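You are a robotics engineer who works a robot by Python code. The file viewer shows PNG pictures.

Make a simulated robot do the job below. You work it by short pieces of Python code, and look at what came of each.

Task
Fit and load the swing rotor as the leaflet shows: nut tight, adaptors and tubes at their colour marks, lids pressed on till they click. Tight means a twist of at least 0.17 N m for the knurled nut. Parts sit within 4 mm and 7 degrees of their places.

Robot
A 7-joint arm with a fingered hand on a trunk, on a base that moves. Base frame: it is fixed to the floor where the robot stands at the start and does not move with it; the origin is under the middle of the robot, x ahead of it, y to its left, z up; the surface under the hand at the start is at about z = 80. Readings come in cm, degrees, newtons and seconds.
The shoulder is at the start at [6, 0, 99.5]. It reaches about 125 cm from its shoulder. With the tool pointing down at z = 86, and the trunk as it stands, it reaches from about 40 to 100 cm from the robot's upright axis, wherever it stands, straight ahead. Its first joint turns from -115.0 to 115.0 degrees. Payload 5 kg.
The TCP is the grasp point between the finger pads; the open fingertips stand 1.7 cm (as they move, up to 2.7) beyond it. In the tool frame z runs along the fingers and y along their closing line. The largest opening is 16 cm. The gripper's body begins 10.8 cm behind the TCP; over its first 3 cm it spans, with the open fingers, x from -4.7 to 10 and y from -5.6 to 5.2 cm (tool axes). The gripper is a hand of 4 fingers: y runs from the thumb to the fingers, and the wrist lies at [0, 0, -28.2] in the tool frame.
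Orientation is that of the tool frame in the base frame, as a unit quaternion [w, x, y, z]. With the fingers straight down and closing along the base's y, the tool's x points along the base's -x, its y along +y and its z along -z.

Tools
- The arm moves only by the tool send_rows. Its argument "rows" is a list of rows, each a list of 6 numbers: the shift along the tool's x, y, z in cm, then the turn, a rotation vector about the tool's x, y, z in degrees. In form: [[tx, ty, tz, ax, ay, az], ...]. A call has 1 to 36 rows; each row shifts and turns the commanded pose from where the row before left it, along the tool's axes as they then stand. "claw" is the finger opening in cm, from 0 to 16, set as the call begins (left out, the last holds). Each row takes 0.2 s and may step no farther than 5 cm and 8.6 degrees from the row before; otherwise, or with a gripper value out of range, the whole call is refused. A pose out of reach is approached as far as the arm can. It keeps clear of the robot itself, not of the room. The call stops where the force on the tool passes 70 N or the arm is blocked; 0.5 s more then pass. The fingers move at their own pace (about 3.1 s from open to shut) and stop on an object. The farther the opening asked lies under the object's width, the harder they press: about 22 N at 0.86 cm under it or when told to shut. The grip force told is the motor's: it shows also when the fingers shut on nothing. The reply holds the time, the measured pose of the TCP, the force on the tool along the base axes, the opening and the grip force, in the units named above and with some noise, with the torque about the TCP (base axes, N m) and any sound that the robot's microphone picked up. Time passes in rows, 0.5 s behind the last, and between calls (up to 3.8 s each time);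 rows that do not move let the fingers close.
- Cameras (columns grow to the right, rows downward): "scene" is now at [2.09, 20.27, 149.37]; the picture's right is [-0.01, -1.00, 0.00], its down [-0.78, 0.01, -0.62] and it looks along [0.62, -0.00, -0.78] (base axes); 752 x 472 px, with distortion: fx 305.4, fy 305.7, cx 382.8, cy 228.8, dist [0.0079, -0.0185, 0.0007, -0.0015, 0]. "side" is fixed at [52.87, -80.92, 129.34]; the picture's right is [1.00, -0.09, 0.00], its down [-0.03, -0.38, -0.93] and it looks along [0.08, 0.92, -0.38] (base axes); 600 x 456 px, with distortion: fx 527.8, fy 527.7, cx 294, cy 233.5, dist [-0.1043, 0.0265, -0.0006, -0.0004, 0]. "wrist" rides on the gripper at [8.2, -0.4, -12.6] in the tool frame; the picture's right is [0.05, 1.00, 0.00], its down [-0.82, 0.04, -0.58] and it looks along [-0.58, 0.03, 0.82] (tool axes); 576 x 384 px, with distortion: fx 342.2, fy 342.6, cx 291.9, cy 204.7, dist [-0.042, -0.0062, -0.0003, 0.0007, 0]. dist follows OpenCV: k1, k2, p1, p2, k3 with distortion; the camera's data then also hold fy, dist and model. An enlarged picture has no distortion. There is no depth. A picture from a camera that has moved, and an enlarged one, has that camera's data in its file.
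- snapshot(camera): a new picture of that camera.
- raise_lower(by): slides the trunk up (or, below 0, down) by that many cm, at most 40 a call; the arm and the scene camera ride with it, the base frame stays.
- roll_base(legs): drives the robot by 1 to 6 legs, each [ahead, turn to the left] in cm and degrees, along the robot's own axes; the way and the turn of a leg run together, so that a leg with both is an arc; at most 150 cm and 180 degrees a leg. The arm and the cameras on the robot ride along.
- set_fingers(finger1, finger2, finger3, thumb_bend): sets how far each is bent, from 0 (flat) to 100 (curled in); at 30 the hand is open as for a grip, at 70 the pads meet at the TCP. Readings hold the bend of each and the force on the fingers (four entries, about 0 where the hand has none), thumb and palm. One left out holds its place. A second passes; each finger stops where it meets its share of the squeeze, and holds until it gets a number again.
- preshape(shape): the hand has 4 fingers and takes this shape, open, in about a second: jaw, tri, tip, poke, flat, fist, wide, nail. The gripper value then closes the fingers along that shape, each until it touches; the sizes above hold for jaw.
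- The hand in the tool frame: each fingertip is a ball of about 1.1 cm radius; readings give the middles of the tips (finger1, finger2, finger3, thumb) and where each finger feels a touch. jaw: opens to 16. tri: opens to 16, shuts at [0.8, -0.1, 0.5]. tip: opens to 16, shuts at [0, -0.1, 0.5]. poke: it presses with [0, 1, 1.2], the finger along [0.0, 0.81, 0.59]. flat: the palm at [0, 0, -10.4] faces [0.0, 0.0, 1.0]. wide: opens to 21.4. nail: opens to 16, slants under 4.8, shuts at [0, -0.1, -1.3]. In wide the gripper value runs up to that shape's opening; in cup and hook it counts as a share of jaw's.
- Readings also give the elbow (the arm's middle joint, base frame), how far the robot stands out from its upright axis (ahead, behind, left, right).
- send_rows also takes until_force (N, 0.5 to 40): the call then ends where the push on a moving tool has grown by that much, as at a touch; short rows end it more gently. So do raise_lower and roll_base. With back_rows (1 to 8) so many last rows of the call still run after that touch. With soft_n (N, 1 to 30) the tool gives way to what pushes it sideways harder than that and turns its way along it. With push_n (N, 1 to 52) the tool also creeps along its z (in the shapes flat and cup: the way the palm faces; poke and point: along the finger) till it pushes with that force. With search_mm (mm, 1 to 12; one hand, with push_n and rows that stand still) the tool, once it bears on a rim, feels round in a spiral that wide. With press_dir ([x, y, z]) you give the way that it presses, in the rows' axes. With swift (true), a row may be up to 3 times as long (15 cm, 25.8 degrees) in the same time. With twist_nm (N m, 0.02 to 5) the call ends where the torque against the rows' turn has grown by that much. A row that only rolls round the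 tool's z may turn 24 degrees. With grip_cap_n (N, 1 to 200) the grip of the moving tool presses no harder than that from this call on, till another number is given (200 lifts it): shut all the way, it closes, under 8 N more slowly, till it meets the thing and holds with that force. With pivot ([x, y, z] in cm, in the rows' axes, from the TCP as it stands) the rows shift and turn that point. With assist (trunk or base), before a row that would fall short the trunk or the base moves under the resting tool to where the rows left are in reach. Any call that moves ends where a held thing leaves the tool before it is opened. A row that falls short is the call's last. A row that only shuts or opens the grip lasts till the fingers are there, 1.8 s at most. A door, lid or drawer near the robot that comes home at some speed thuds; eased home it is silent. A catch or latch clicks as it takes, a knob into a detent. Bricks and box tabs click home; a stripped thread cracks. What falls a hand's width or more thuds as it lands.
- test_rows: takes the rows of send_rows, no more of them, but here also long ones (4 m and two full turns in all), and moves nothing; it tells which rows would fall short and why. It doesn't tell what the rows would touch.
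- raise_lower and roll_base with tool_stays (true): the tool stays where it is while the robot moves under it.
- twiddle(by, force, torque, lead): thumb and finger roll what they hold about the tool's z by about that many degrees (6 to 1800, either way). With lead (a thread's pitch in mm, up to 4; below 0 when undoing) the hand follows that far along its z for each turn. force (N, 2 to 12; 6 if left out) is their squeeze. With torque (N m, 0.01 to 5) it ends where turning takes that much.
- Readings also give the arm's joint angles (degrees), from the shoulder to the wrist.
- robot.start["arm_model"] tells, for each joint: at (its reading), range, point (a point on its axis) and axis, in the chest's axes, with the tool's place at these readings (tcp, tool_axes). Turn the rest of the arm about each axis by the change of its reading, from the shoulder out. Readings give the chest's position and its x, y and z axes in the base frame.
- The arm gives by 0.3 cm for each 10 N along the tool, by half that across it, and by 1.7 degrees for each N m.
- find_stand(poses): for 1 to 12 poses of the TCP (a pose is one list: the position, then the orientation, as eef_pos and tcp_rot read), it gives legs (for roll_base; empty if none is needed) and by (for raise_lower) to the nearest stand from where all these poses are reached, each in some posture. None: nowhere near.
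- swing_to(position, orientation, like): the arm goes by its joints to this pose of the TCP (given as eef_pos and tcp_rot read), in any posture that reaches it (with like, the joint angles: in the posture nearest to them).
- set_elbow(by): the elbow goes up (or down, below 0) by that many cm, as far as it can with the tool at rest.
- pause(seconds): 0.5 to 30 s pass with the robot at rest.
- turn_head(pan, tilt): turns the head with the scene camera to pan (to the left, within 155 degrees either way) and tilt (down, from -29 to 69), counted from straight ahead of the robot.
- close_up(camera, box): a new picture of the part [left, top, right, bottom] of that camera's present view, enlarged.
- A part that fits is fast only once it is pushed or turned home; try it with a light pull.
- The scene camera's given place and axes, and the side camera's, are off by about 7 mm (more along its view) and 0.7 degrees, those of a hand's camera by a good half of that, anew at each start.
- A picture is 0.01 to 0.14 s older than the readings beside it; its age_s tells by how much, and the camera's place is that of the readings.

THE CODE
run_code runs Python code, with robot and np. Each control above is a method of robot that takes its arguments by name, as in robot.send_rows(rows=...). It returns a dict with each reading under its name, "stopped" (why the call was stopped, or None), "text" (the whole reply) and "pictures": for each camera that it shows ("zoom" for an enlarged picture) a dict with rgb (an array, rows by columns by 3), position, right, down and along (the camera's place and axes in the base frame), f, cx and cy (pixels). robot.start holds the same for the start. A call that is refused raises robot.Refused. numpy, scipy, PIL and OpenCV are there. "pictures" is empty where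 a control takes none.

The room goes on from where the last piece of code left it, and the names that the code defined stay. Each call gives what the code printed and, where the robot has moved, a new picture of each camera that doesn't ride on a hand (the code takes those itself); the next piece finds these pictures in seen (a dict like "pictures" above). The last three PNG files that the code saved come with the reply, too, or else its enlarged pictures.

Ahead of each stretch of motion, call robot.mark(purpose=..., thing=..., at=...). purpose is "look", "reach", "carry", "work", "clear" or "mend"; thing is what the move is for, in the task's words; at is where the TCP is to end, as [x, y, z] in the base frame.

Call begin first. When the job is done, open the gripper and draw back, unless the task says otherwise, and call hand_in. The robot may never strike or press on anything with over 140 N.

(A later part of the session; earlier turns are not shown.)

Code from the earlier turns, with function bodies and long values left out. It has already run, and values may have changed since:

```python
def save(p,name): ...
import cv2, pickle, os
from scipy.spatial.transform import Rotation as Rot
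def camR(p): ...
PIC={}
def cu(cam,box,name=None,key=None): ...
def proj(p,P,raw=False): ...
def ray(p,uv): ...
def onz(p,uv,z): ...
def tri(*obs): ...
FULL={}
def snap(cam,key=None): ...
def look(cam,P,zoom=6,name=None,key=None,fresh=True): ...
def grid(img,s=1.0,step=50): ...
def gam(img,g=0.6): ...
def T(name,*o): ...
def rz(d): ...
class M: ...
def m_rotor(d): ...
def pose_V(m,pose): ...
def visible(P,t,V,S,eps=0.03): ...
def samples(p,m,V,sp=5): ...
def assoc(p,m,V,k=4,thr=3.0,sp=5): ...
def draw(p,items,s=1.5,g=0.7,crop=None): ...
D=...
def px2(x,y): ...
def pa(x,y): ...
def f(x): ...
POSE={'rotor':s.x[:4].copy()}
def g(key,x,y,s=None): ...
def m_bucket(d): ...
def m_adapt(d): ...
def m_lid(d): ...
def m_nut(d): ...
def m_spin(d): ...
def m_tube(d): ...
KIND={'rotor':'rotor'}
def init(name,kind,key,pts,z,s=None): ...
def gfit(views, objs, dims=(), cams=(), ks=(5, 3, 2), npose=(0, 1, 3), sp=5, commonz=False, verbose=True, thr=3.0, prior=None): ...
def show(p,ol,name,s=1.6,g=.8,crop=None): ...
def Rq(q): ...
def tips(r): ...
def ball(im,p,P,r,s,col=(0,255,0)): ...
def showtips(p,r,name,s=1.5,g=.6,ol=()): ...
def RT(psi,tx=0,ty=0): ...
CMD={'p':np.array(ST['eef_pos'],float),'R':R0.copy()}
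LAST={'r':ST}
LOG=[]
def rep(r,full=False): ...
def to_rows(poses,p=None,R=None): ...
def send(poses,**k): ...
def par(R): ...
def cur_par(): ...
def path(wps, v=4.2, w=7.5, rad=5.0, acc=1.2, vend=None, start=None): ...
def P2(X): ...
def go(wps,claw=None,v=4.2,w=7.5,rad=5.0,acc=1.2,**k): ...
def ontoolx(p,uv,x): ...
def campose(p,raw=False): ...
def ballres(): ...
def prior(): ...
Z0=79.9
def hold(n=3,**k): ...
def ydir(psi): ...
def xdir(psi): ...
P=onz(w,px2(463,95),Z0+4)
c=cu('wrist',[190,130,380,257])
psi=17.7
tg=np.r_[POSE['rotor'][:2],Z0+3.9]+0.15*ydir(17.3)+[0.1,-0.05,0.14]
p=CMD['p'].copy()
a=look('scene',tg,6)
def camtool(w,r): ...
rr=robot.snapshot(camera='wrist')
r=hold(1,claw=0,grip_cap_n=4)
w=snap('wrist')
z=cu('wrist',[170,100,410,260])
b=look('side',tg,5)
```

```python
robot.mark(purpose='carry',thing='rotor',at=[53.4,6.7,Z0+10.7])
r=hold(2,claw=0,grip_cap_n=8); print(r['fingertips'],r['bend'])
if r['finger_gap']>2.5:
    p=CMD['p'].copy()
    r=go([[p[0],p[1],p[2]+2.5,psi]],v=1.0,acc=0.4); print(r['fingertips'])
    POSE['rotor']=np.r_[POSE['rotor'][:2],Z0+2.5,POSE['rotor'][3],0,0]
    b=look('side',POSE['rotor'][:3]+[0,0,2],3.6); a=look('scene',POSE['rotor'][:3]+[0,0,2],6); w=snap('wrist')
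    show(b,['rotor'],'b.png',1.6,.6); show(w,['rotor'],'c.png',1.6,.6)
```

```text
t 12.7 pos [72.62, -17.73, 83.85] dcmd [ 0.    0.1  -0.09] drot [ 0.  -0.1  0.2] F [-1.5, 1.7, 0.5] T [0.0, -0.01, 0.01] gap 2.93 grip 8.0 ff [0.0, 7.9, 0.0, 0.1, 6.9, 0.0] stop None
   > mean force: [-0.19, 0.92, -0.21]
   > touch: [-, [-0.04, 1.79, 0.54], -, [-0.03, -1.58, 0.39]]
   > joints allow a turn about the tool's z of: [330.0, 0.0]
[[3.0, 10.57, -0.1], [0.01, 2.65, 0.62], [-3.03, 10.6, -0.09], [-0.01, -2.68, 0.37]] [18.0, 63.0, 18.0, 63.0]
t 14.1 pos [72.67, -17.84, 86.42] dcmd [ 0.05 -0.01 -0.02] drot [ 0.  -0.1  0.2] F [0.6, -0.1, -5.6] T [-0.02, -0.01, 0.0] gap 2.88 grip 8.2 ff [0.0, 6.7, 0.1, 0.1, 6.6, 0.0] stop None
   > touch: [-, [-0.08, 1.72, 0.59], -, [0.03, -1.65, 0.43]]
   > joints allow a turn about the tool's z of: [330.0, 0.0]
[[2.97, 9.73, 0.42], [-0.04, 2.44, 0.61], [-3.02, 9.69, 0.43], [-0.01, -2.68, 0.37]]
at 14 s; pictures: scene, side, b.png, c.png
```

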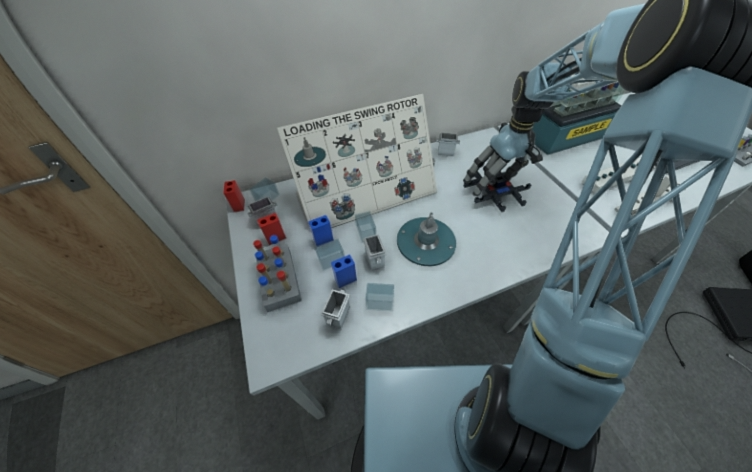

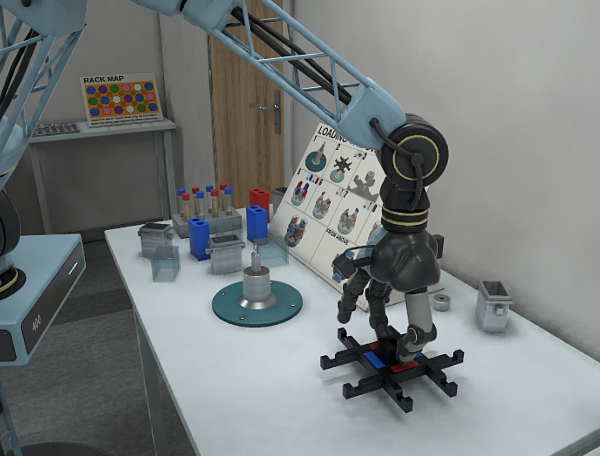

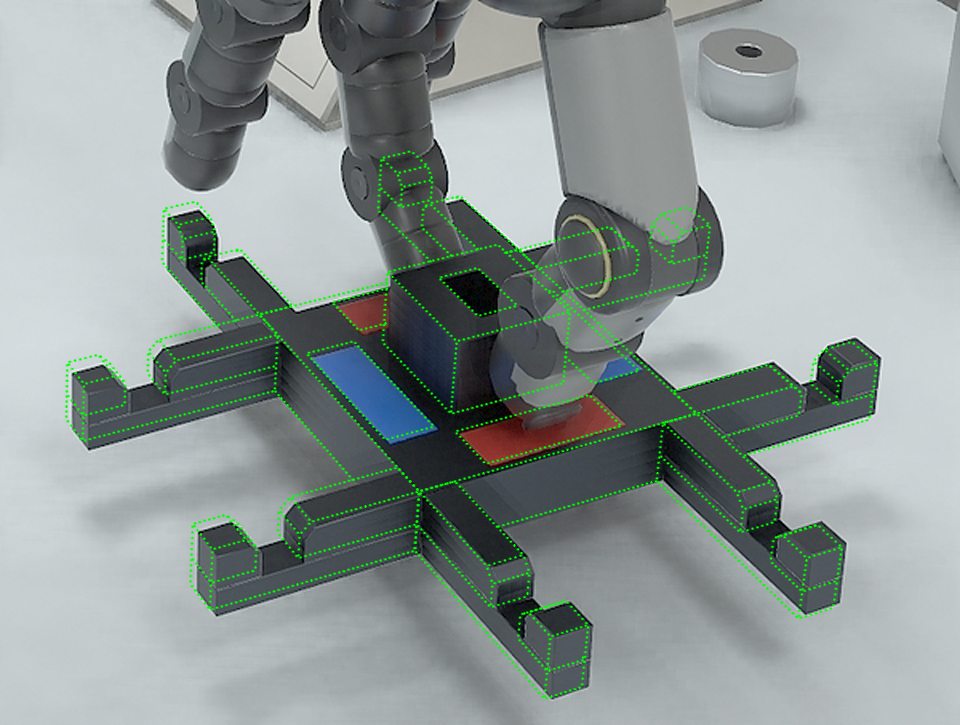

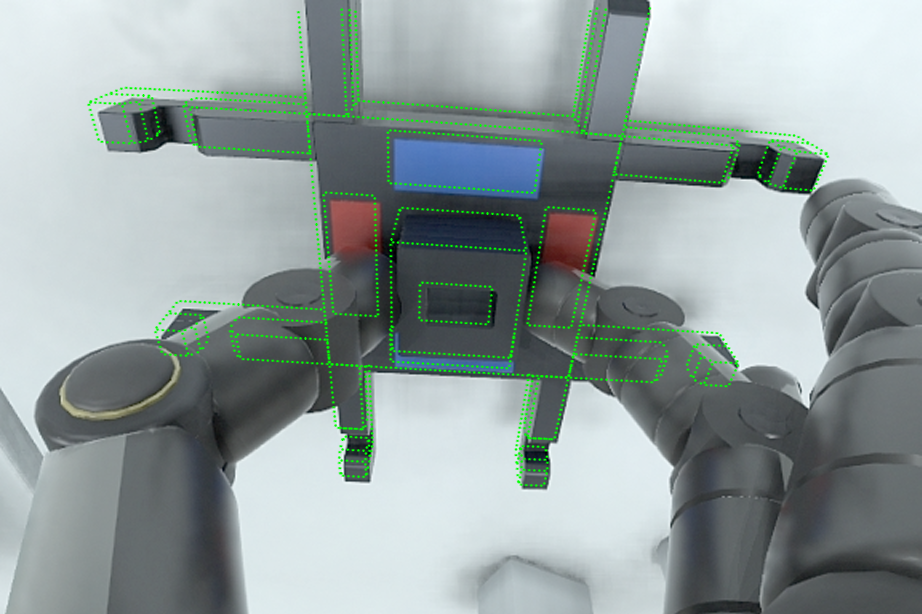

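```python
gfit([(a,['rotor']),(b,['rotor'])],['rotor'],ks=(8,5,3,2),npose=range(6))
off=POSE['rotor'][:3]-CMD['p']; print(off)
sp=POSE['spin']; tg=np.array([sp[0],sp[1],Z0+13.3])-off; psi2=psi+sp[3]-POSE['rotor'][3]; print(tg,psi2)
p=CMD['p'].copy()
r=go([[p[0]-3,p[1]+3,tg[2]+1.0,psi],[tg[0]+3,tg[1]-4,tg[2]+0.8,psi2],[*tg,psi2]],v=2.6,acc=0.5,rad=6,claw=0,grip_cap_n=10); print(r['fingertips'],r['bend'])
```

```text
sc/rotor:695/1092,0.39 si/rotor:1082/1311,0.30
rotor [ 72.711 -17.934  82.319  17.361  -0.362  -1.13 ]
[ 0.095 -0.101 -4.121]
[53.289  6.79  97.321] 21.45200531299468
t 18.7 pos [53.37, 6.72, 97.28] dcmd [ 0.08 -0.07 -0.04] drot [0.1 0.2 0.2] F [-0.1, 0.1, -5.8] T [0.01, 0.02, 0.02] gap 2.81 grip 9.8 ff [0.0, 8.8, 0.0, 0.0, 8.6, 0.0] stop None
   > touch: [-, [0.09, 1.73, 0.6], -, [0.08, -1.67, 0.3]]
   > joints allow a turn about the tool's z of: [270.0, -70.0]
[[3.01, 9.49, 0.42], [0.0, 2.48, 0.74], [-2.91, 9.45, 0.41], [-0.01, -2.68, 0.37]] [27.0, 63.0, 27.0, 63.0]
at 19 s; pictures: scene, side
```

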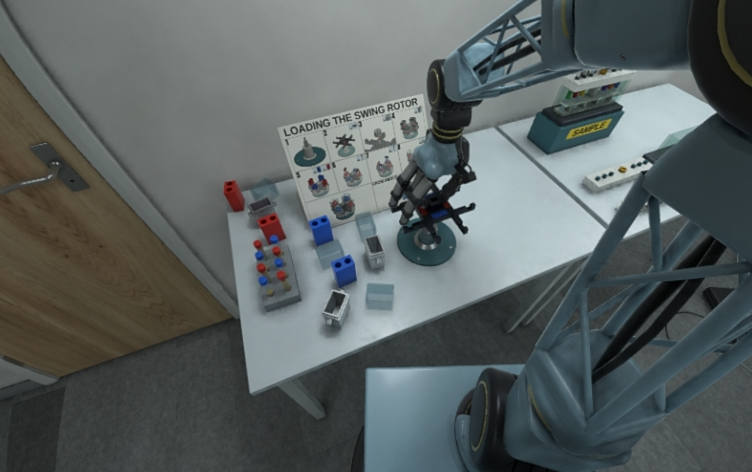

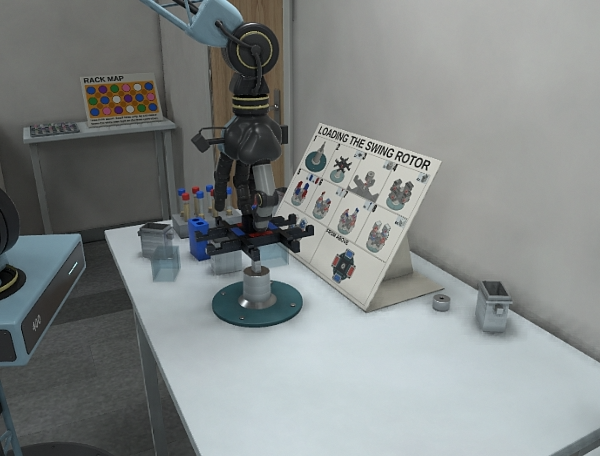

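```python
POSE['rotor']=np.r_[CMD['p']+off,sp[3],-0.3,-1.1]
a=look('scene',POSE['rotor'][:3]-[0,0,1],5); b=look('side',POSE['rotor'][:3]-[0,0,1],3.8); w=snap('wrist')
gfit([(a,['rotor']),(b,['rotor'])],['rotor'],ks=(8,5,3,2),npose=range(6))
sp0=POSE['spin'].copy()
gfit([(a,['spin']),(b,['spin'])],['spin'],ks=(3,2),npose=(0,1)); print(sp0); POSE['spin']=sp0
show(b,['rotor','spin'],'b.png',1.8,.6); show(a,['rotor','spin'],'a.png',1.5,.6); show(w,['rotor','spin'],'c.png',1.6,.6)
print(camtool(w,r), a['position'])
```

```text
sc/rotor:814/1166,0.43 si/rotor:830/943,0.33
rotor [53.302  6.604 93.304 21.067 -1.584 -0.984]
sc/spin:53/131,0.67 si/spin:88/111,0.29
spin [53.374  6.693 79.906 21.113]
[53.383  6.689 79.906 21.113]
[  8.149  -0.457 -12.512 -28.071 -26.728  84.14 ] [  2.11  20.28 149.37]
at 19 s; pictures: b.png, a.png, c.png
```

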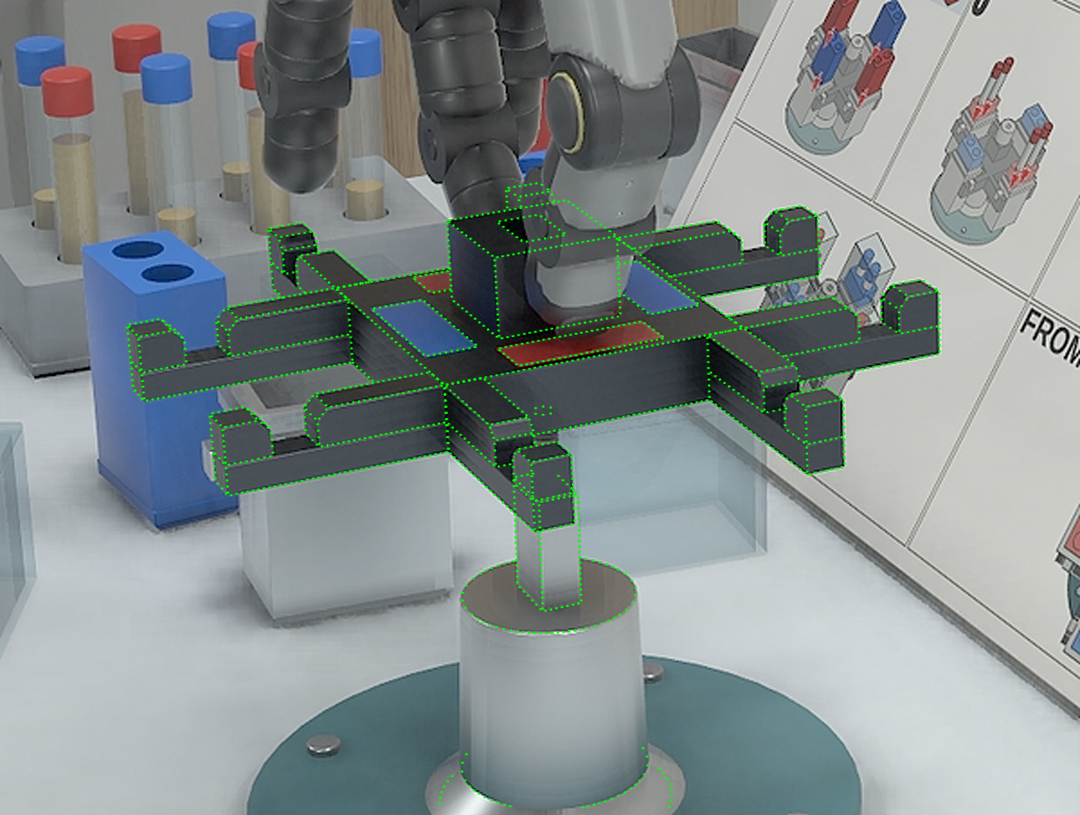

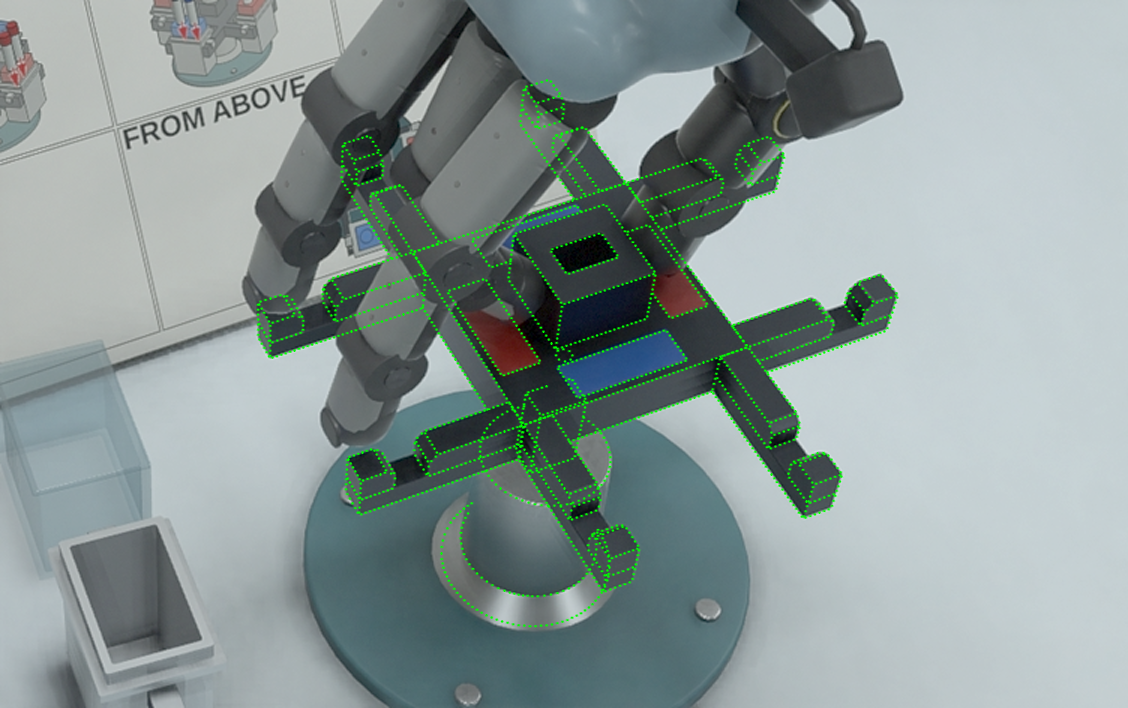

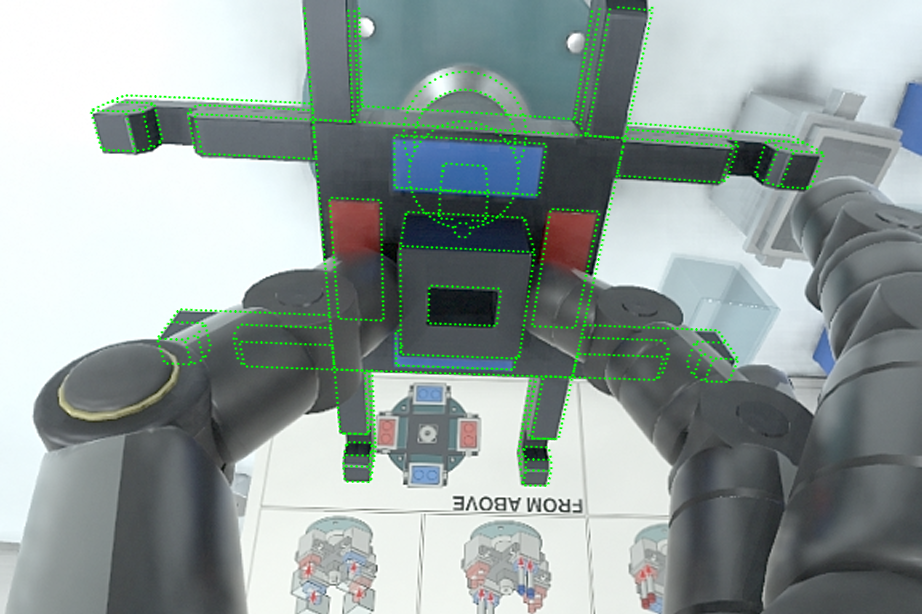

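```python
def Robj(pose):
    pose=np.r_[pose,np.zeros(6-len(pose))]; return Rot.from_rotvec(np.radians([pose[4],pose[5],0])).as_matrix()@rz(pose[3])
def retarget(pobj,pdes):
    dR=Robj(pdes)@Robj(pobj).T; R=dR@CMD['R']; p=np.array(pdes[:3])+dR@(CMD['p']-np.array(pobj[:3]))
    a=par(R); a[0]+=360*np.round((CMD['psi']-a[0])/360); return np.r_[p,a]
def up(x,dz): y=np.array(x,float); y[2]+=dz; return y
X=retarget(POSE['rotor'],[sp[0],sp[1],Z0+6.8,sp[3]]); print(X)
r=go([up(X,5.8),up(X,-0.3)],v=0.5,w=1.5,acc=0.3,rad=0.3,until_force=5); print(r['fingertips'])
print('left',r['eef_pos'][2]-X[2])
b=look('side',[sp[0],sp[1],Z0+8],3.8); POSE['rotor']=np.r_[sp[0],sp[1],Z0+6.8+r['eef_pos'][2]-X[2],sp[3],0,0]; show(b,['rotor'],'b.png',1.8,.6)
```

```text
[53.43   6.768 90.72  21.497 -1.834  0.337]
t 22.3 pos [53.4, 6.67, 90.59] dcmd [0. 0. 0.] drot [1.4 1.  0.2] F [1.2, -0.1, -3.3] T [0.0, -0.01, 0.02] gap 2.81 grip 10.0 ff [0.0, 8.9, 0.1, 0.0, 9.3, 0.0] stop stopped in row 15: the force on the tool changed by as much as was asked; the commanded pose now lies on the row's line, as far along as the tool got
   > touch: [-, [0.03, 1.78, 0.6], -, [-0.02, -1.7, 0.33]]
   > joints allow a turn about the tool's z of: [280.0, -70.0]
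   > stopped in row 15: the force on the tool changed by as much as was asked; the commanded pose now lies on the row's line, as far along as the tool got
[[3.01, 9.49, 0.42], [0.0, 2.48, 0.74], [-2.91, 9.45, 0.41], [-0.01, -2.68, 0.37]]
left -0.12961489776870394
at 22 s; pictures: scene, side, b.png
```

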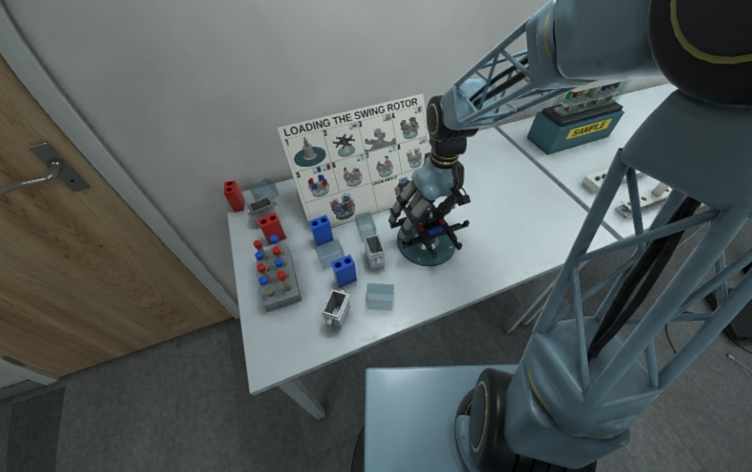

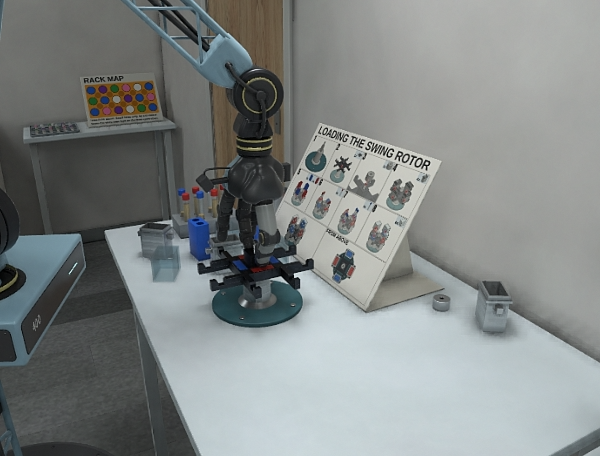

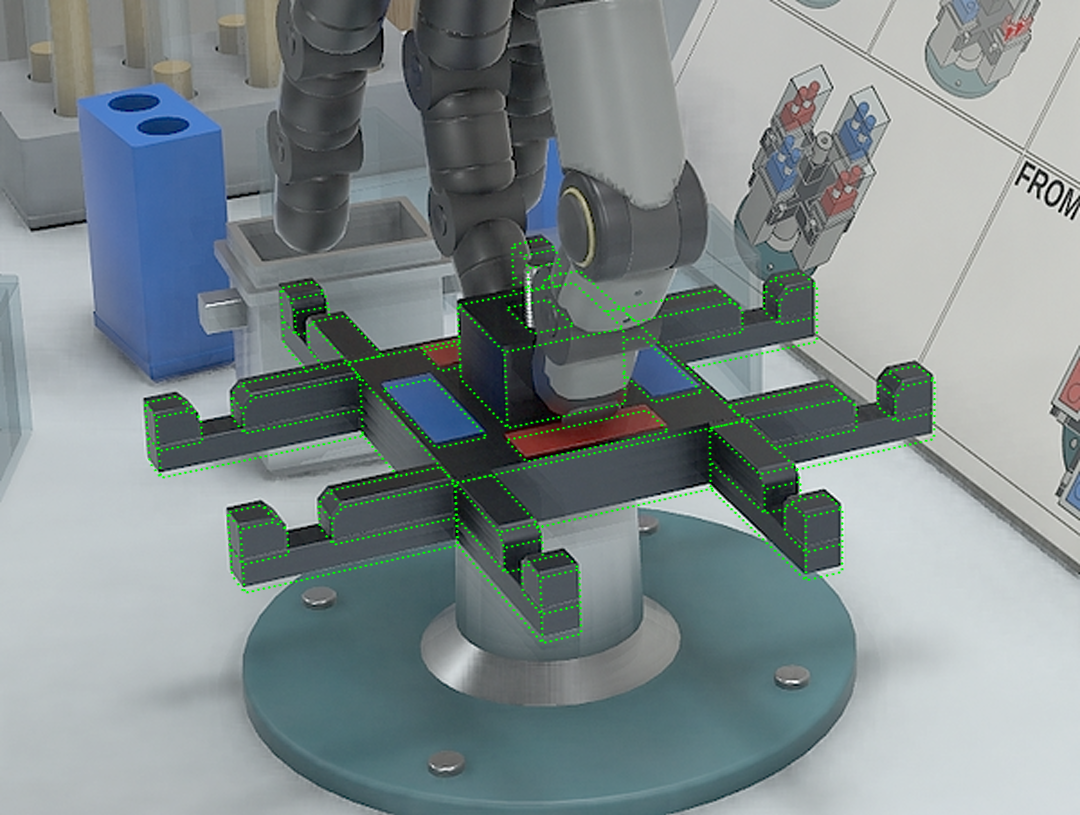

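```python
CAMT=np.array([8.17,-0.44,-12.58]); CAMR=Rot.from_rotvec(np.radians([-28.07,-26.73,84.05])).as_matrix()
def tcp_cam(w=None):
    w=w or snap('wrist'); R=camR(w)@CAMR.T; return np.array(w['position'])-R@CAMT,R
import re
def send(poses,**k):
    rows=to_rows(poses); r=robot.send_rows(rows=rows,**k); st=r['stopped']
    if st is None and 'push_n' not in k and 'soft_n' not in k: CMD['p'],CMD['R']=np.array(poses[-1][0],float),poses[-1][1]
    else:
        pm,Rm=tcp_cam(); m=re.search(r'row (\d+)',st or '')
        n=int(m.group(1))-1 if m else len(poses)-1
        a,Ra=(CMD['p'],CMD['R']) if n==0 else poses[n-1]; b,Rb=poses[n]; d=b-a; L=np.linalg.norm(d)
        if st and "row's line" in st and L>1e-3:
            t=(pm-a)@d/L**2; CMD['p']=a+t*d; CMD['R']=Rot.from_rotvec(np.clip(t,0,1)*Rot.from_matrix(Rb@Ra.T).as_rotvec()).as_matrix()@Ra
        else: CMD['p']=pm; CMD['R']=Rb
    CMD['psi']=cur_par()[0] if st is not None and len(poses)<20 else CMD['psi']
    rep(r); return r
pm,Rm=tcp_cam(); print(pm,par(Rm))
CMD['R']=RT(*X[3:]); CMD['psi']=X[3]; CMD['p']=np.array([X[0],X[1],pm[2]])
POSE['rotor']=np.r_[sp[0],sp[1],Z0+6.8,sp[3],0,0]
a=look('scene',POSE['rotor'][:3],5)
gfit([(a,['rotor']),(b,['rotor'])],['rotor'],ks=(4,3,2),npose=range(6))
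TH=21.3; UV=rz(TH).T
a,b=PIC['sc_L'],PIC['si_L']
for n,o in dict(TR=[(a,(576,28)),(b,(490,101))],BR=[(a,(616,341)),(b,(321,433))],TL=[(a,(117,135)),g('si_H',593,737)],foot=[g('si_b1',337,311),g('wr_b1',1033,309)]).items():
    P,e=tri(*o); print(n,P,UV@P,e)
print('prop foot',UV@onz(*g('si_H2',703,322),Z0+.25),UV@onz(*g('si_H2',390,408),Z0+.25))
print('foot left',UV@onz(*g('sc_C',873,212),Z0+.25))
print('table far edge',UV@onz(*g('wr_b1',0,738),Z0),UV@onz(*g('wr_b1',1150,474),Z0),UV@onz(*g('sc_C',850,82),Z0),UV@onz(*g('sc_C',350,209),Z0))
print('table left',UV@onz(*g('sc_C',255,740),Z0),'near',UV@onz(*g('sc_A',1200,580),Z0))
for o in POSE: print(o,(UV@POSE[o][:3])[:2],round(POSE[o][3]-TH,1))
z=cu('scene',[130,130,330,400]); save(gam(z['rgb'],.7),'a.png'); z=cu('side',[340,200,470,320]); save(gam(z['rgb'],.7),'b.png')
```

```text
[53.623  6.718 90.645] [21.556 -1.7    0.376]
sc/rotor:754/1087,0.34 si/rotor:854/991,0.29
rotor [53.336  6.686 86.744 21.226 -0.028  0.027]
TR [ 86.535   6.736 106.625] [ 83.07  -25.158 106.625] [0.05, 0.05]
BR [72.791  1.146 80.06 ] [ 68.235 -25.374  80.06 ] [0.16, 0.16]
TL [ 70.06   45.54  106.563] [ 81.817  16.98  106.563] [0.01, 0.01]
foot [90.548  8.592 80.149] [ 87.484 -24.886  80.149] [0.01, 0.01]
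prop foot [ 86.351 -16.516  80.15 ] [ 78.028 -16.806  80.15 ]
foot left [86.066 17.193 80.15 ]
table far edge [ 93.049 -50.604  79.9  ] [ 93.122 -23.044  79.9  ] [93.16  16.504 79.9  ] [93.294 33.728 79.9  ]
table left [71.367 38.924 79.9  ] near [31.243 -0.572 79.9  ]
rotor [ 52.122 -13.146] -0.1
K1 [ 85.663 -38.87 ] 59.2
K2 [40.242 16.961] -39.7
K3 [51.827  2.979] -4.3
K4 [77.403 27.796] -78.7
AB1 [63.621 14.119] -85.8
AB2 [48.868 12.263] -85.5
AR1 [86.839 34.948] -7.6
AR2 [69.471 26.578] -82.8
L1 [39.752  6.288] 64.0
L2 [61.714  1.827] -5.3
L3 [56.253 13.962] -87.7
L4 [87.075 26.321] -57.2
nut [ 81.94  -30.232] -20.4
spin [ 52.167 -13.159] -0.2
at 22 s; pictures: a.png, b.png
```

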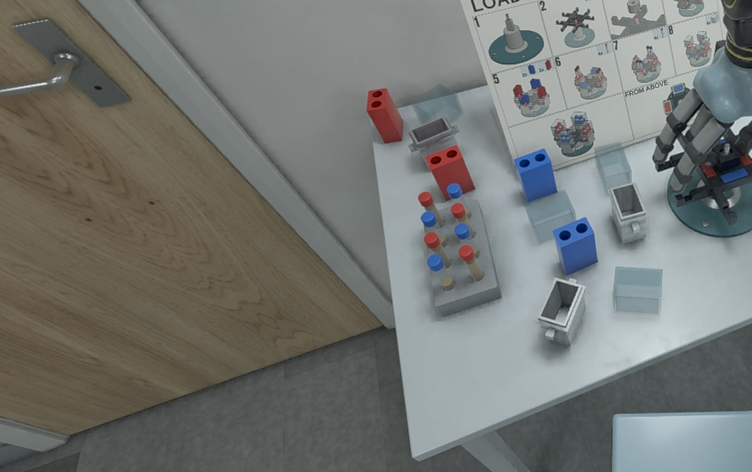

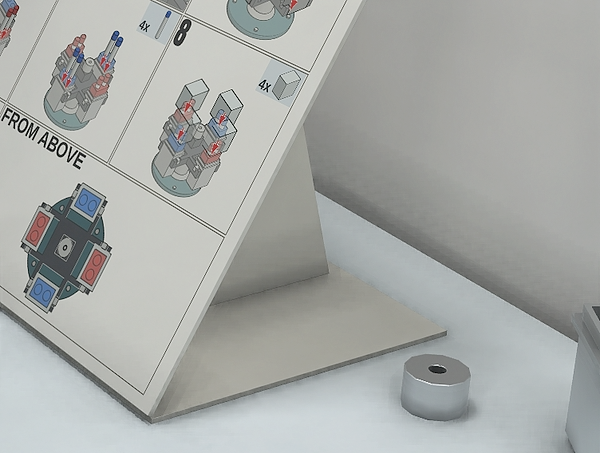

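```python
z=cu('scene',[130,130,330,400]); print('wall',UV@onz(z,(392,328),0),UV@onz(z,(70,435),0))
def seg(a,b,ra,rb,n=5): return [np.r_[np.array(a)*(1-t)+np.array(b)*t,ra*(1-t)+rb*t] for t in np.linspace(0,1,n)]
def hand(gap,idle=(0,.5,1)):
    S=[];N=[]
    def add(n,l): S.extend(l); N.extend([n]*len(l))
    f=gap/2+1.05; t=-(gap/2+1.3); k=(5.2-gap)
    fd=[0,f+1.45+.06*k,-1.43+.05*k]; fp=[0,5.85-.26*k,-5.5+.05*k]; td=[0,t-1.05-.08*k,-2.05+.04*k]; tp=[0,-6.83+.25*k,-5.95+.05*k]
    add('ftip',seg([0,f,.62],fd,1.1,1.15,4)); add('fnail',[np.array([0,f+.4,1.65,.35])]); add('f2',seg(fd,fp,1.3,1.45)+seg(fp,[0,4,-11],1.45,1.4))
    add('ttip',seg([0,t,.4],td,1.3,1.35,4)); add('tnail',[np.array([0,t-.6,1.6,.35])]); add('th',seg(td,tp,1.55,1.85)+seg(tp,[0,-4,-11],1.85,1.7))
    for x in(3,-3):
        for s in idle:
            tip=np.array([x,12.4,-1.35])*(1-s)+s*np.array([x,9.4,.5])+[0,0,.2*np.sin(np.pi*s)]
            add('idle',seg(tip,[x,4,-11],1.15,1.5,10)+seg(tip,[x,8.3-1.2*s,-6.8+.8*s],1.15,1.5,5))
    for x in(-3,0,3):
        for y in(-3.6,0,3.6):
            for zz in(-12.7,-15): add('palm',[np.array([x,y,zz,2.1])])
    add('cam',[np.array([8.7,-.4,-13.2,2.1]),np.array([6,-.4,-13.5,1.2]),np.array([-4.6,0,-15.5,1.6])])
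    add('wrist',seg([0,0,-17.5],[0,0,-23],3.6,4.2,4)+[np.array([0,0,-28.2,6.2])])
    return np.array(S),np.array(N)
def sdbox(P,c,R,h):
    q=np.abs((P-c)@R)-h; return np.linalg.norm(np.maximum(q,0),axis=1)+np.minimum(q.max(1),0)
def boxes(skip=()):
    B=[]
    def ab(n,pose,x0,x1,y0,y1,z0,z1):
        R=Robj(pose); B.append((n,np.array(pose[:3])+R@np.array([(x0+x1)/2,(y0+y1)/2,(z0+z1)/2]),R,np.array([x1-x0,y1-y0,z1-z0])/2))
    T_=[0,0,0,TH]
    ab('table',T_,31,93.2,-80,39,70,Z0); ab('wall',T_,WALL,130,-200,200,0,300); ab('foot',T_,67.5,87.6,-25.2,17.2,70,Z0+.3); ab('prop',T_,76,86.5,-17,9,70,Z0+16)
    e1=UV.T@np.array([83.07-68.2,0.2,26.6]); L=np.linalg.norm(e1); e1/=L; e2=UV.T@np.array([-1.25,42.1,0]); e2/=np.linalg.norm(e2); e3=np.cross(e1,e2)
    B.append(('leaflet',UV.T@np.array([68.2,-25.3,80.])+e1*L/2+e2*21.1,np.c_[e1,e2,e3],np.array([L/2,21.15,.4])))
    ab('rack',[41.7,46.2,Z0,19.7],-8,8,-4.2,4.2,0,3.7)
    for o,p in POSE.items():
        if o in skip: continue
        k=KIND[o]
        if k=='bucket': ab(o,p,-2.91,2.91,-1.91,1.91,0,7.2); ab(o,p,-3.26,3.26,-2.24,2.24,6.1,6.5); ab(o,p,-4.2,4.2,-.5,.5,4.6,5.6)
        if k=='adapt': ab(o,p,-2.55,2.55,-1.55,1.55,0,8.4)
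        if k=='lid': ab(o,p,-3.28,3.28,-2.29,2.29,0,5.37)
        if k=='nut': ab(o,p,-1.5,1.5,-1.5,1.5,0,2)
        if k=='tube': B.append((o,np.array(p[:3])+[0,0,D['t_h']/2],None,np.array([.9,D['t_h']/2])))
        if k=='spin': ab(o,p,-.4,.4,-.4,.4,0,12.3); ab(o,p,-7,7,-7,7,0,.8)
        if k=='rotor':
            ab(o,p,-4.1,4.1,-4.1,4.1,0,1.8); ab(o,p,-1.7,1.7,-1.7,1.7,0,4)
            for s in(1,-1): ab(o,p,-9.83,9.83,s*3.6-.52,s*3.6+.52,0,1.8); ab(o,p,s*3.6-.52,s*3.6+.52,-9.83,9.83,0,1.8)
    return B
def clear(X,gap,skip=(),top=5,extra=None,idle=(0,.5,1),pr=True):
    X=np.atleast_2d(X); S,N=hand(gap,idle)
    if extra is not None: S=np.r_[S,extra]; N=np.r_[N,['held']*len(extra)]
    P=np.concatenate([S[:,:3]@RT(*np.r_[x,np.zeros(6-len(x))][3:]).T+x[:3] for x in X]); rad=np.tile(S[:,3],len(X)); out={}
    for n,c,R,h in boxes(skip):
        if R is None:
            q=np.c_[np.linalg.norm(P[:,:2]-c[:2],axis=1)-h[0],np.abs(P[:,2]-c[2])-h[1]]; d=np.linalg.norm(np.maximum(q,0),axis=1)+np.minimum(q.max(1),0)-rad
        else: d=sdbox(P,c,R,h)-rad
        i=d.argmin()
        if n not in out or d[i]<out[n][0]: out[n]=(round(float(d[i]),2),n,str(N[i%len(S)]),int(i//len(S)))
    o=sorted(out.values())[:top]
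    if pr: print(o)
    return o
for k,(u,v) in {'R0':((633,372),(225,226)),'B1':((608,251),(398,204)),'R2':((585,137),(567,181)),'B3':((565,30),(733,159)),'B4':((459,424),(178,172)),'R5':((440,301),(347,151)),'B6':((423,184),(513,130)),'R7':((406,74),(675,108))}.items():
    P=T(k,g('sc_T',*u),g('si_T',*v)); POSE[k]=np.r_[P[:2],Z0,0]; KIND[k]='tube'
T('rack',g('sc_T',804,572),g('si_T',155,600));T('rack',g('sc_T',694,90),g('si_T',895,483));T('rack',g('sc_T',462,682),g('si_T',63,473))
WALL=95
n=POSE['nut']
for psi_ in(-254,-224,-194,-164):
    for ty in(0,-6,6,-10):
        print(psi_,ty,end=' '); clear([n[0],n[1],Z0+2.1,psi_,0,ty],4.4,skip=['nut'],top=4)
```

```text
wall [93.856 62.798  0.   ] [ 95.888 143.376   0.   ]
R0 [37.126 42.689 90.541] [0.02, 0.02]
B1 [40.527 43.928 90.519] [0.01, 0.01]
R2 [43.919 45.145 90.529] [0.01, 0.01]
B3 [47.313 46.326 90.528] [0.03, 0.03]
B4 [35.785 46.466 90.567] [0.01, 0.01]
R5 [39.174 47.681 90.545] [0.02, 0.02]
B6 [42.58  48.87  90.542] [0.02, 0.02]
R7 [45.967 50.075 90.561] [0.03, 0.03]
rack [35.43  39.898 83.502] [0.03, 0.03]
rack [50.424 45.228 83.55 ] [0.04, 0.04]
rack [32.621 47.821 83.493] [0.0, 0.0]
-254 0 [(-0.47, 'leaflet', 'idle', 0), (0.1, 'table', 'fnail', 0), (0.6, 'foot', 'idle', 0), (2.58, 'K1', 'th', 0)]
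-254 -6 [(-0.32, 'leaflet', 'idle', 0), (0.11, 'table', 'fnail', 0), (0.83, 'foot', 'idle', 0), (2.17, 'K1', 'th', 0)]
-254 6 [(-2.09, 'leaflet', 'wrist', 0), (0.11, 'table', 'fnail', 0), (0.44, 'foot', 'idle', 0), (2.99, 'K1', 'th', 0)]
-254 -10 [(-0.19, 'leaflet', 'idle', 0), (-0.06, 'table', 'idle', 0), (1.0, 'foot', 'idle', 0), (1.89, 'K1', 'th', 0)]
-224 0 [(0.04, 'leaflet', 'cam', 0), (0.1, 'table', 'fnail', 0), (2.53, 'foot', 'ttip', 0), (5.19, 'wall', 'th', 0)]
-224 -6 [(0.11, 'table', 'fnail', 0), (1.39, 'leaflet', 'cam', 0), (2.5, 'foot', 'ttip', 0), (4.7, 'K1', 'idle', 0)]
-224 6 [(-1.55, 'leaflet', 'wrist', 0), (0.11, 'table', 'fnail', 0), (2.57, 'foot', 'ttip', 0), (5.3, 'K1', 'ttip', 0)]
-224 -10 [(-0.06, 'table', 'idle', 0), (2.42, 'leaflet', 'cam', 0), (2.48, 'foot', 'ttip', 0), (4.24, 'K1', 'idle', 0)]
-194 0 [(0.1, 'table', 'fnail', 0), (0.14, 'leaflet', 'wrist', 0), (1.29, 'foot', 'ttip', 0), (1.58, 'K1', 'idle', 0)]
-194 -6 [(0.11, 'table', 'fnail', 0), (1.14, 'K1', 'idle', 0), (1.25, 'foot', 'tnail', 0), (1.7, 'leaflet', 'wrist', 0)]
-194 6 [(-0.42, 'leaflet', 'wrist', 0), (0.11, 'table', 'fnail', 0), (1.31, 'foot', 'ttip', 0), (2.06, 'K1', 'idle', 0)]
-194 -10 [(-0.06, 'table', 'idle', 0), (0.69, 'K1', 'idle', 0), (1.19, 'foot', 'tnail', 0), (1.87, 'wall', 'cam', 0)]
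-164 0 [(-2.33, 'K1', 'idle', 0), (-0.55, 'leaflet', 'palm', 0), (0.1, 'table', 'fnail', 0), (0.62, 'foot', 'tnail', 0)]
-164 -6 [(-2.62, 'K1', 'idle', 0), (0.11, 'table', 'fnail', 0), (0.53, 'leaflet', 'palm', 0), (0.61, 'foot', 'tnail', 0)]
-164 6 [(-2.23, 'K1', 'idle', 0), (-1.06, 'leaflet', 'palm', 0), (0.11, 'table', 'fnail', 0), (0.64, 'foot', 'tnail', 0)]
-164 -10 [(-2.8, 'K1', 'idle', 0), (-0.06, 'table', 'idle', 0), (0.11, 'wall', 'cam', 0), (0.6, 'foot', 'tnail', 0)]
at 22 s; pictures: 117_zoom.png
```

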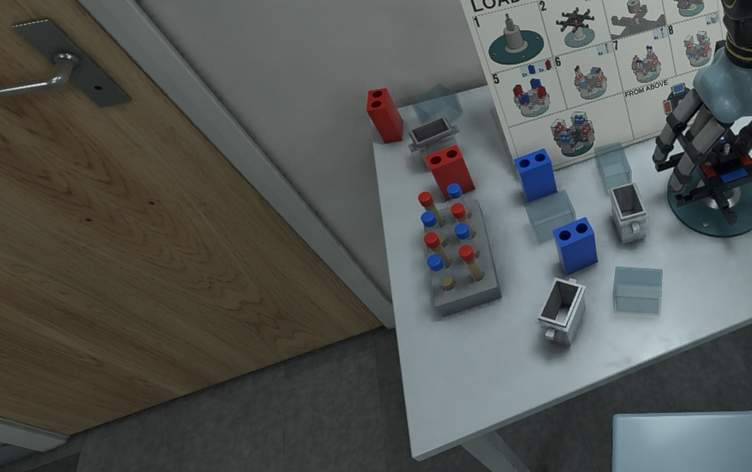

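```python
def uvw(u,v,z): return list(UV.T@np.array([u,v,z],float))
def test(X):
    out=[];p,R=CMD['p'],CMD['R']; idx=np.unique(np.round(np.linspace(0,len(X)-1,min(len(X),36))).astype(int))
    r=robot.test_rows(rows=to_rows(P2(X[idx]))); print(r['text'])
n=POSE['nut']; nu=UV@n[:3]
p=CMD['p']
wps=[[p[0],p[1],96.5,15,0,0],[*uvw(60,-28,98),-85,0,0],[*uvw(79,-35.5,95),-205,0,-5],[*uvw(nu[0]+.4,nu[1]-2.0,Z0+7.5),-224.1,0,-6]]
X=path(wps,w=8.3,rad=8,acc=1.5); print(len(X)); clear(X[3:],4.6); test(X)
fin=[n[0],n[1],Z0+2.1,-224.1,0,-6]
clear(path([[n[0]+.1,n[1]-.3,Z0+4,-224.1,0,-6],fin],start=X[-1],v=1),4.6)
```

```text
33
[(1.33, 'leaflet', 'th', 22), (2.93, 'K1', 'ttip', 28), (3.26, 'spin', 'ftip', 0), (4.01, 'rotor', 'fnail', 0), (4.21, 'nut', 'ttip', 29)]
every row is in reach
fingertips at the last pose, as now bent (base frame): [[83.9, -9.1, 86.7], [86.7, -2.0, 86.8], [79.7, -5.0, 87.4], [90.3, 1.7, 87.1]]
[(0.11, 'table', 'fnail', 6), (0.13, 'nut', 'ftip', 6), (1.3, 'leaflet', 'cam', 4), (2.47, 'foot', 'ttip', 6), (3.2, 'K1', 'ttip', 0)]
at 22 s; pictures: scene, side
```

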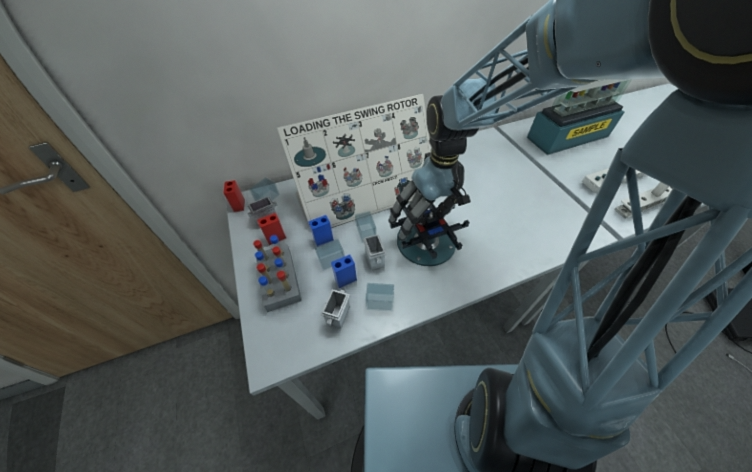

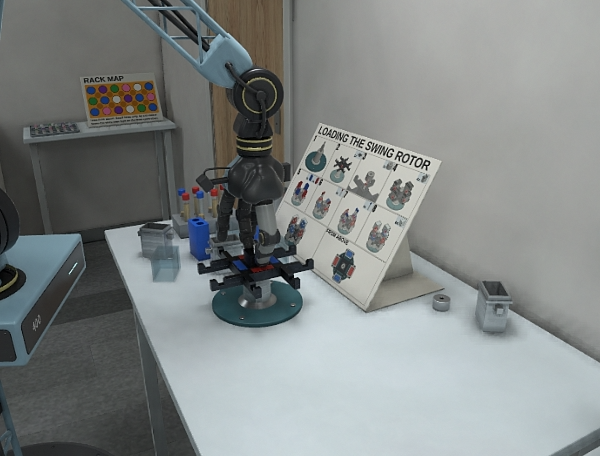

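```python
robot.mark(purpose='clear',thing='rotor',at=[p[0],p[1],96])
r=hold(1,claw=4.7); print(r['fingertips'])
wps=[[p[0],p[1],96.5,15,0,0],[*uvw(60,-30,98),-85,0,0],[*uvw(79,-38.5,95.5),-205,0,-5],[*uvw(nu[0]+.4,nu[1]-2.0,Z0+7.5),-224.1,0,-6]]
X=path(wps,w=8.3,rad=8,acc=1.5); o=clear(X[3:],4.7)
robot.mark(purpose='reach',thing='knurled nut',at=[n[0],n[1],Z0+2.1])
if o[0][0]>1.5 and r['finger_gap']>4.2:
    r=go(wps,w=8.3,rad=8,acc=1.5); print(r['fingertips'],r['joint angles'])
    w=snap('wrist','w3'); print(tcp_cam(w)[0]); showtips(w,r,'c.png',2,ol=['nut','K1','rotor'])
    b=look('side',[n[0],n[1],Z0+14],2.2); showtips(b,r,'b.png',1.7)
```

```text
t 23.8 pos [53.35, 6.81, 90.83] dcmd [-0.08  0.04  0.18] drot [-0.1 -0.   0.2] F [0.5, 0.5, 0.0] T [-0.03, -0.03, -0.02] gap 4.75 grip 0.1 ff [0.0, 0.0, 0.0, 0.0, 0.0, 0.1] stop None
   > mean force: [0.48, -0.28, -0.3]
   > joints allow a turn about the tool's z of: [280.0, -70.0]
[[2.96, 12.24, -1.34], [0.05, 3.42, 0.54], [-2.95, 12.34, -1.27], [-0.01, -3.76, 0.36]]
[(2.68, 'K1', 'ttip', 28), (2.86, 'leaflet', 'cam', 30), (3.18, 'spin', 'ftip', 0), (3.97, 'rotor', 'fnail', 0), (4.22, 'nut', 'ttip', 30)]
t 31.1 pos [88.39, -0.35, 87.58] dcmd [-0.03 -0.23  0.18] drot [-0.1 -0.  -0.1] F [-0.1, 0.5, -0.7] T [-0.01, 0.01, 0.02] gap 4.75 grip 0.1 ff [0.0, 0.1, 0.0, 0.1, 0.0, 0.0] stop None
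   > joints allow a turn about the tool's z of: [60.0, -320.0]
[[3.02, 12.5, -1.54], [0.05, 3.42, 0.54], [-3.08, 12.54, -1.57], [-0.04, -3.6, 0.4]] [-7.1, 49.6, -16.9, 63.8, 17.3, 73.4, 123.8]
[88.453 -0.396 87.535]
at 31 s; pictures: scene, side, c.png, b.png
```

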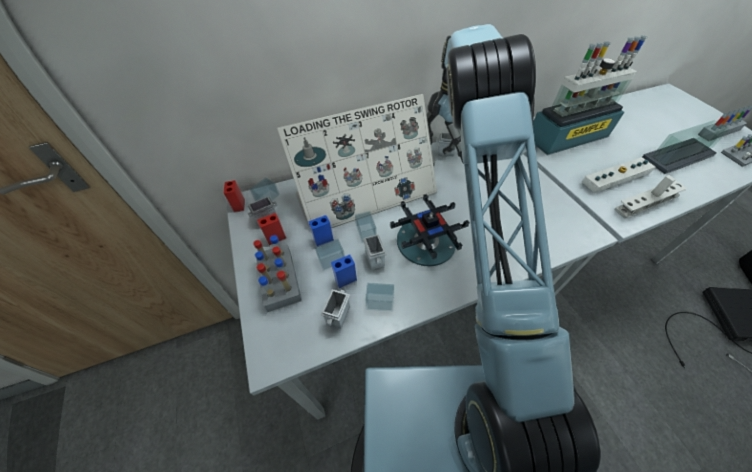

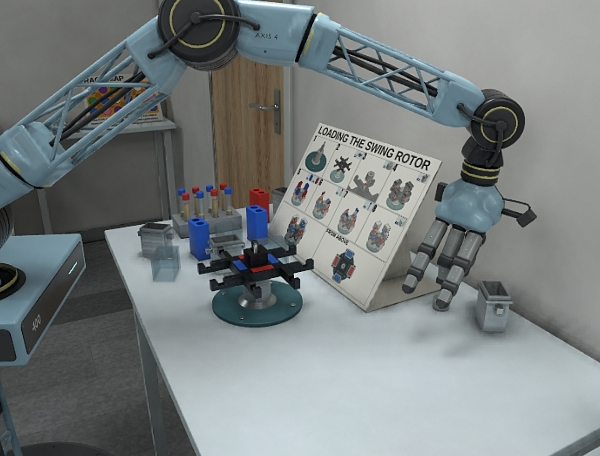

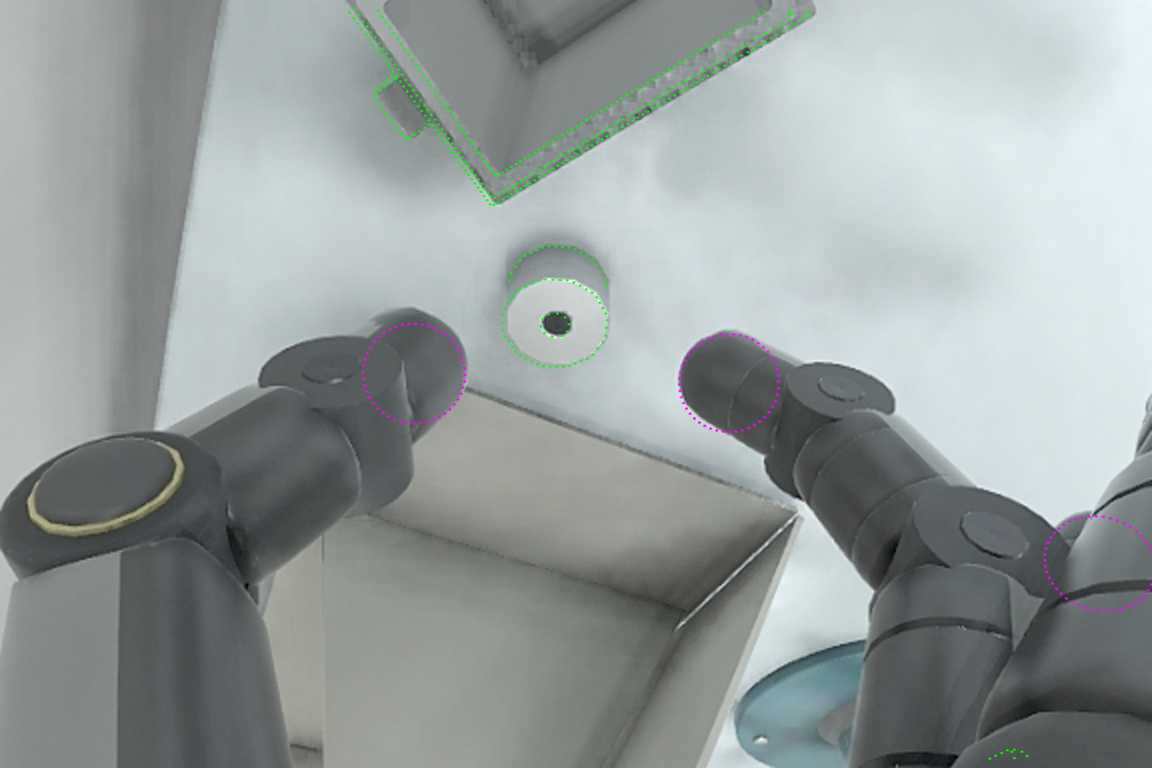

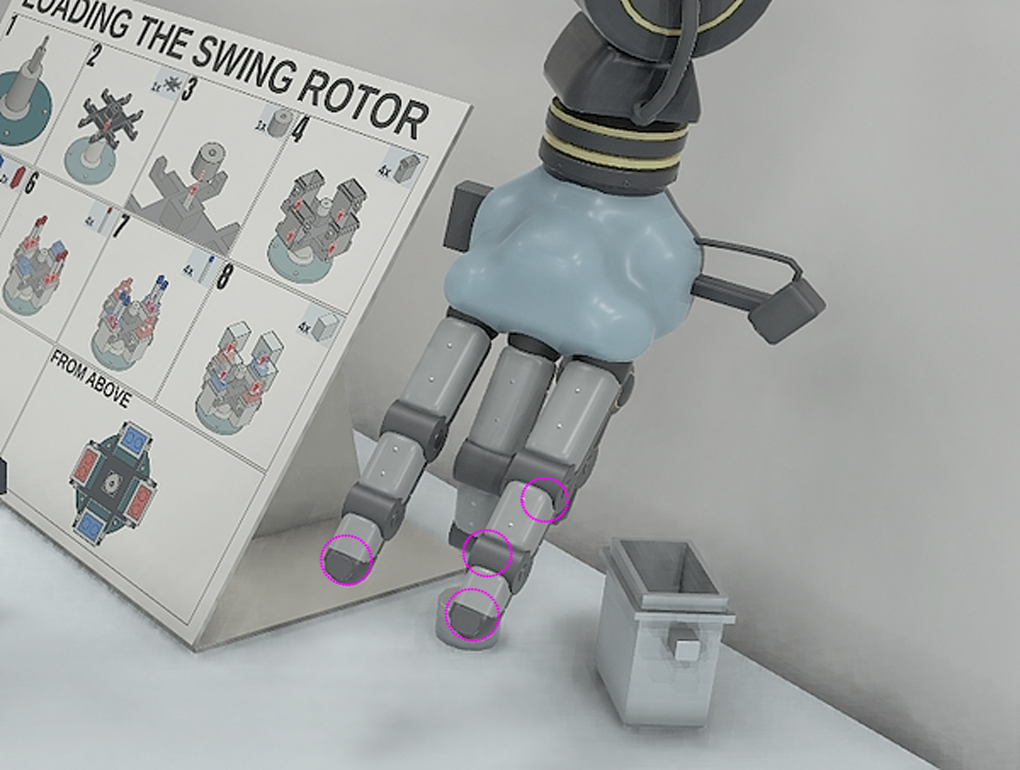

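```python
def sync(r=None,k=0.7):
    r=r or LAST['r']; pm,Rm=tcp_cam(); m=(pm+np.array(r['eef_pos']))/2; CMD['p']=CMD['p']+k*(m-CMD['p']); return m
sync()
tg=np.array([n[0],n[1],Z0+2.05])+0.05*ydir(-224.1)-0.03*xdir(-224.1)
r=go([[tg[0]+.1,tg[1]-.25,Z0+4,-224.1,0,-6],[*tg,-224.1,0,-6]],v=1.5,acc=.5,rad=2,until_force=4); print(sync(k=0))
w=snap('wrist'); z=cu('wrist',[170,100,410,260]); showtips(z,r,'c.png',2,ol=['nut'])
r=hold(1,claw=0,grip_cap_n=5); print(r['fingertips'])
w=snap('wrist'); z=cu('wrist',[170,100,410,260]); showtips(z,r,'b.png',2,ol=['nut'])
```

```text
t 34.0 pos [87.48, 1.54, 81.89] dcmd [ 0.21 -0.04 -0.06] drot [-0.1  0.1 -0.1] F [-0.1, 0.0, 0.4] T [0.04, -0.06, 0.0] gap 4.75 grip 0.1 ff [0.0, 0.1, 0.0, 0.0, 0.4, 0.1] stop None
   > touch: [-, -, -, [0.79, -4.09, 1.83]]
   > joints allow a turn about the tool's z of: [60.0, -330.0]
[87.426  1.586 81.898]
t 35.8 pos [87.46, 1.56, 81.92] dcmd [ 0.19 -0.02 -0.03] drot [ 0.  -0.1  0. ] F [-0.5, 0.1, 0.7] T [0.01, 0.0, 0.02] gap 2.72 grip 5.0 ff [0.0, 4.1, 0.0, 0.1, 4.8, 0.0] stop None
   > mean force: [0.0, 0.01, 0.45]
   > touch: [-, [0.05, 1.58, 0.62], -, [0.12, -1.65, 0.72]]
   > joints allow a turn about the tool's z of: [60.0, -330.0]
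[[3.01, 11.45, -0.68], [0.02, 2.49, 0.57], [-3.0, 11.41, -0.6], [0.06, -2.59, 0.42]]
at 36 s; pictures: scene, side, c.png, b.png
```

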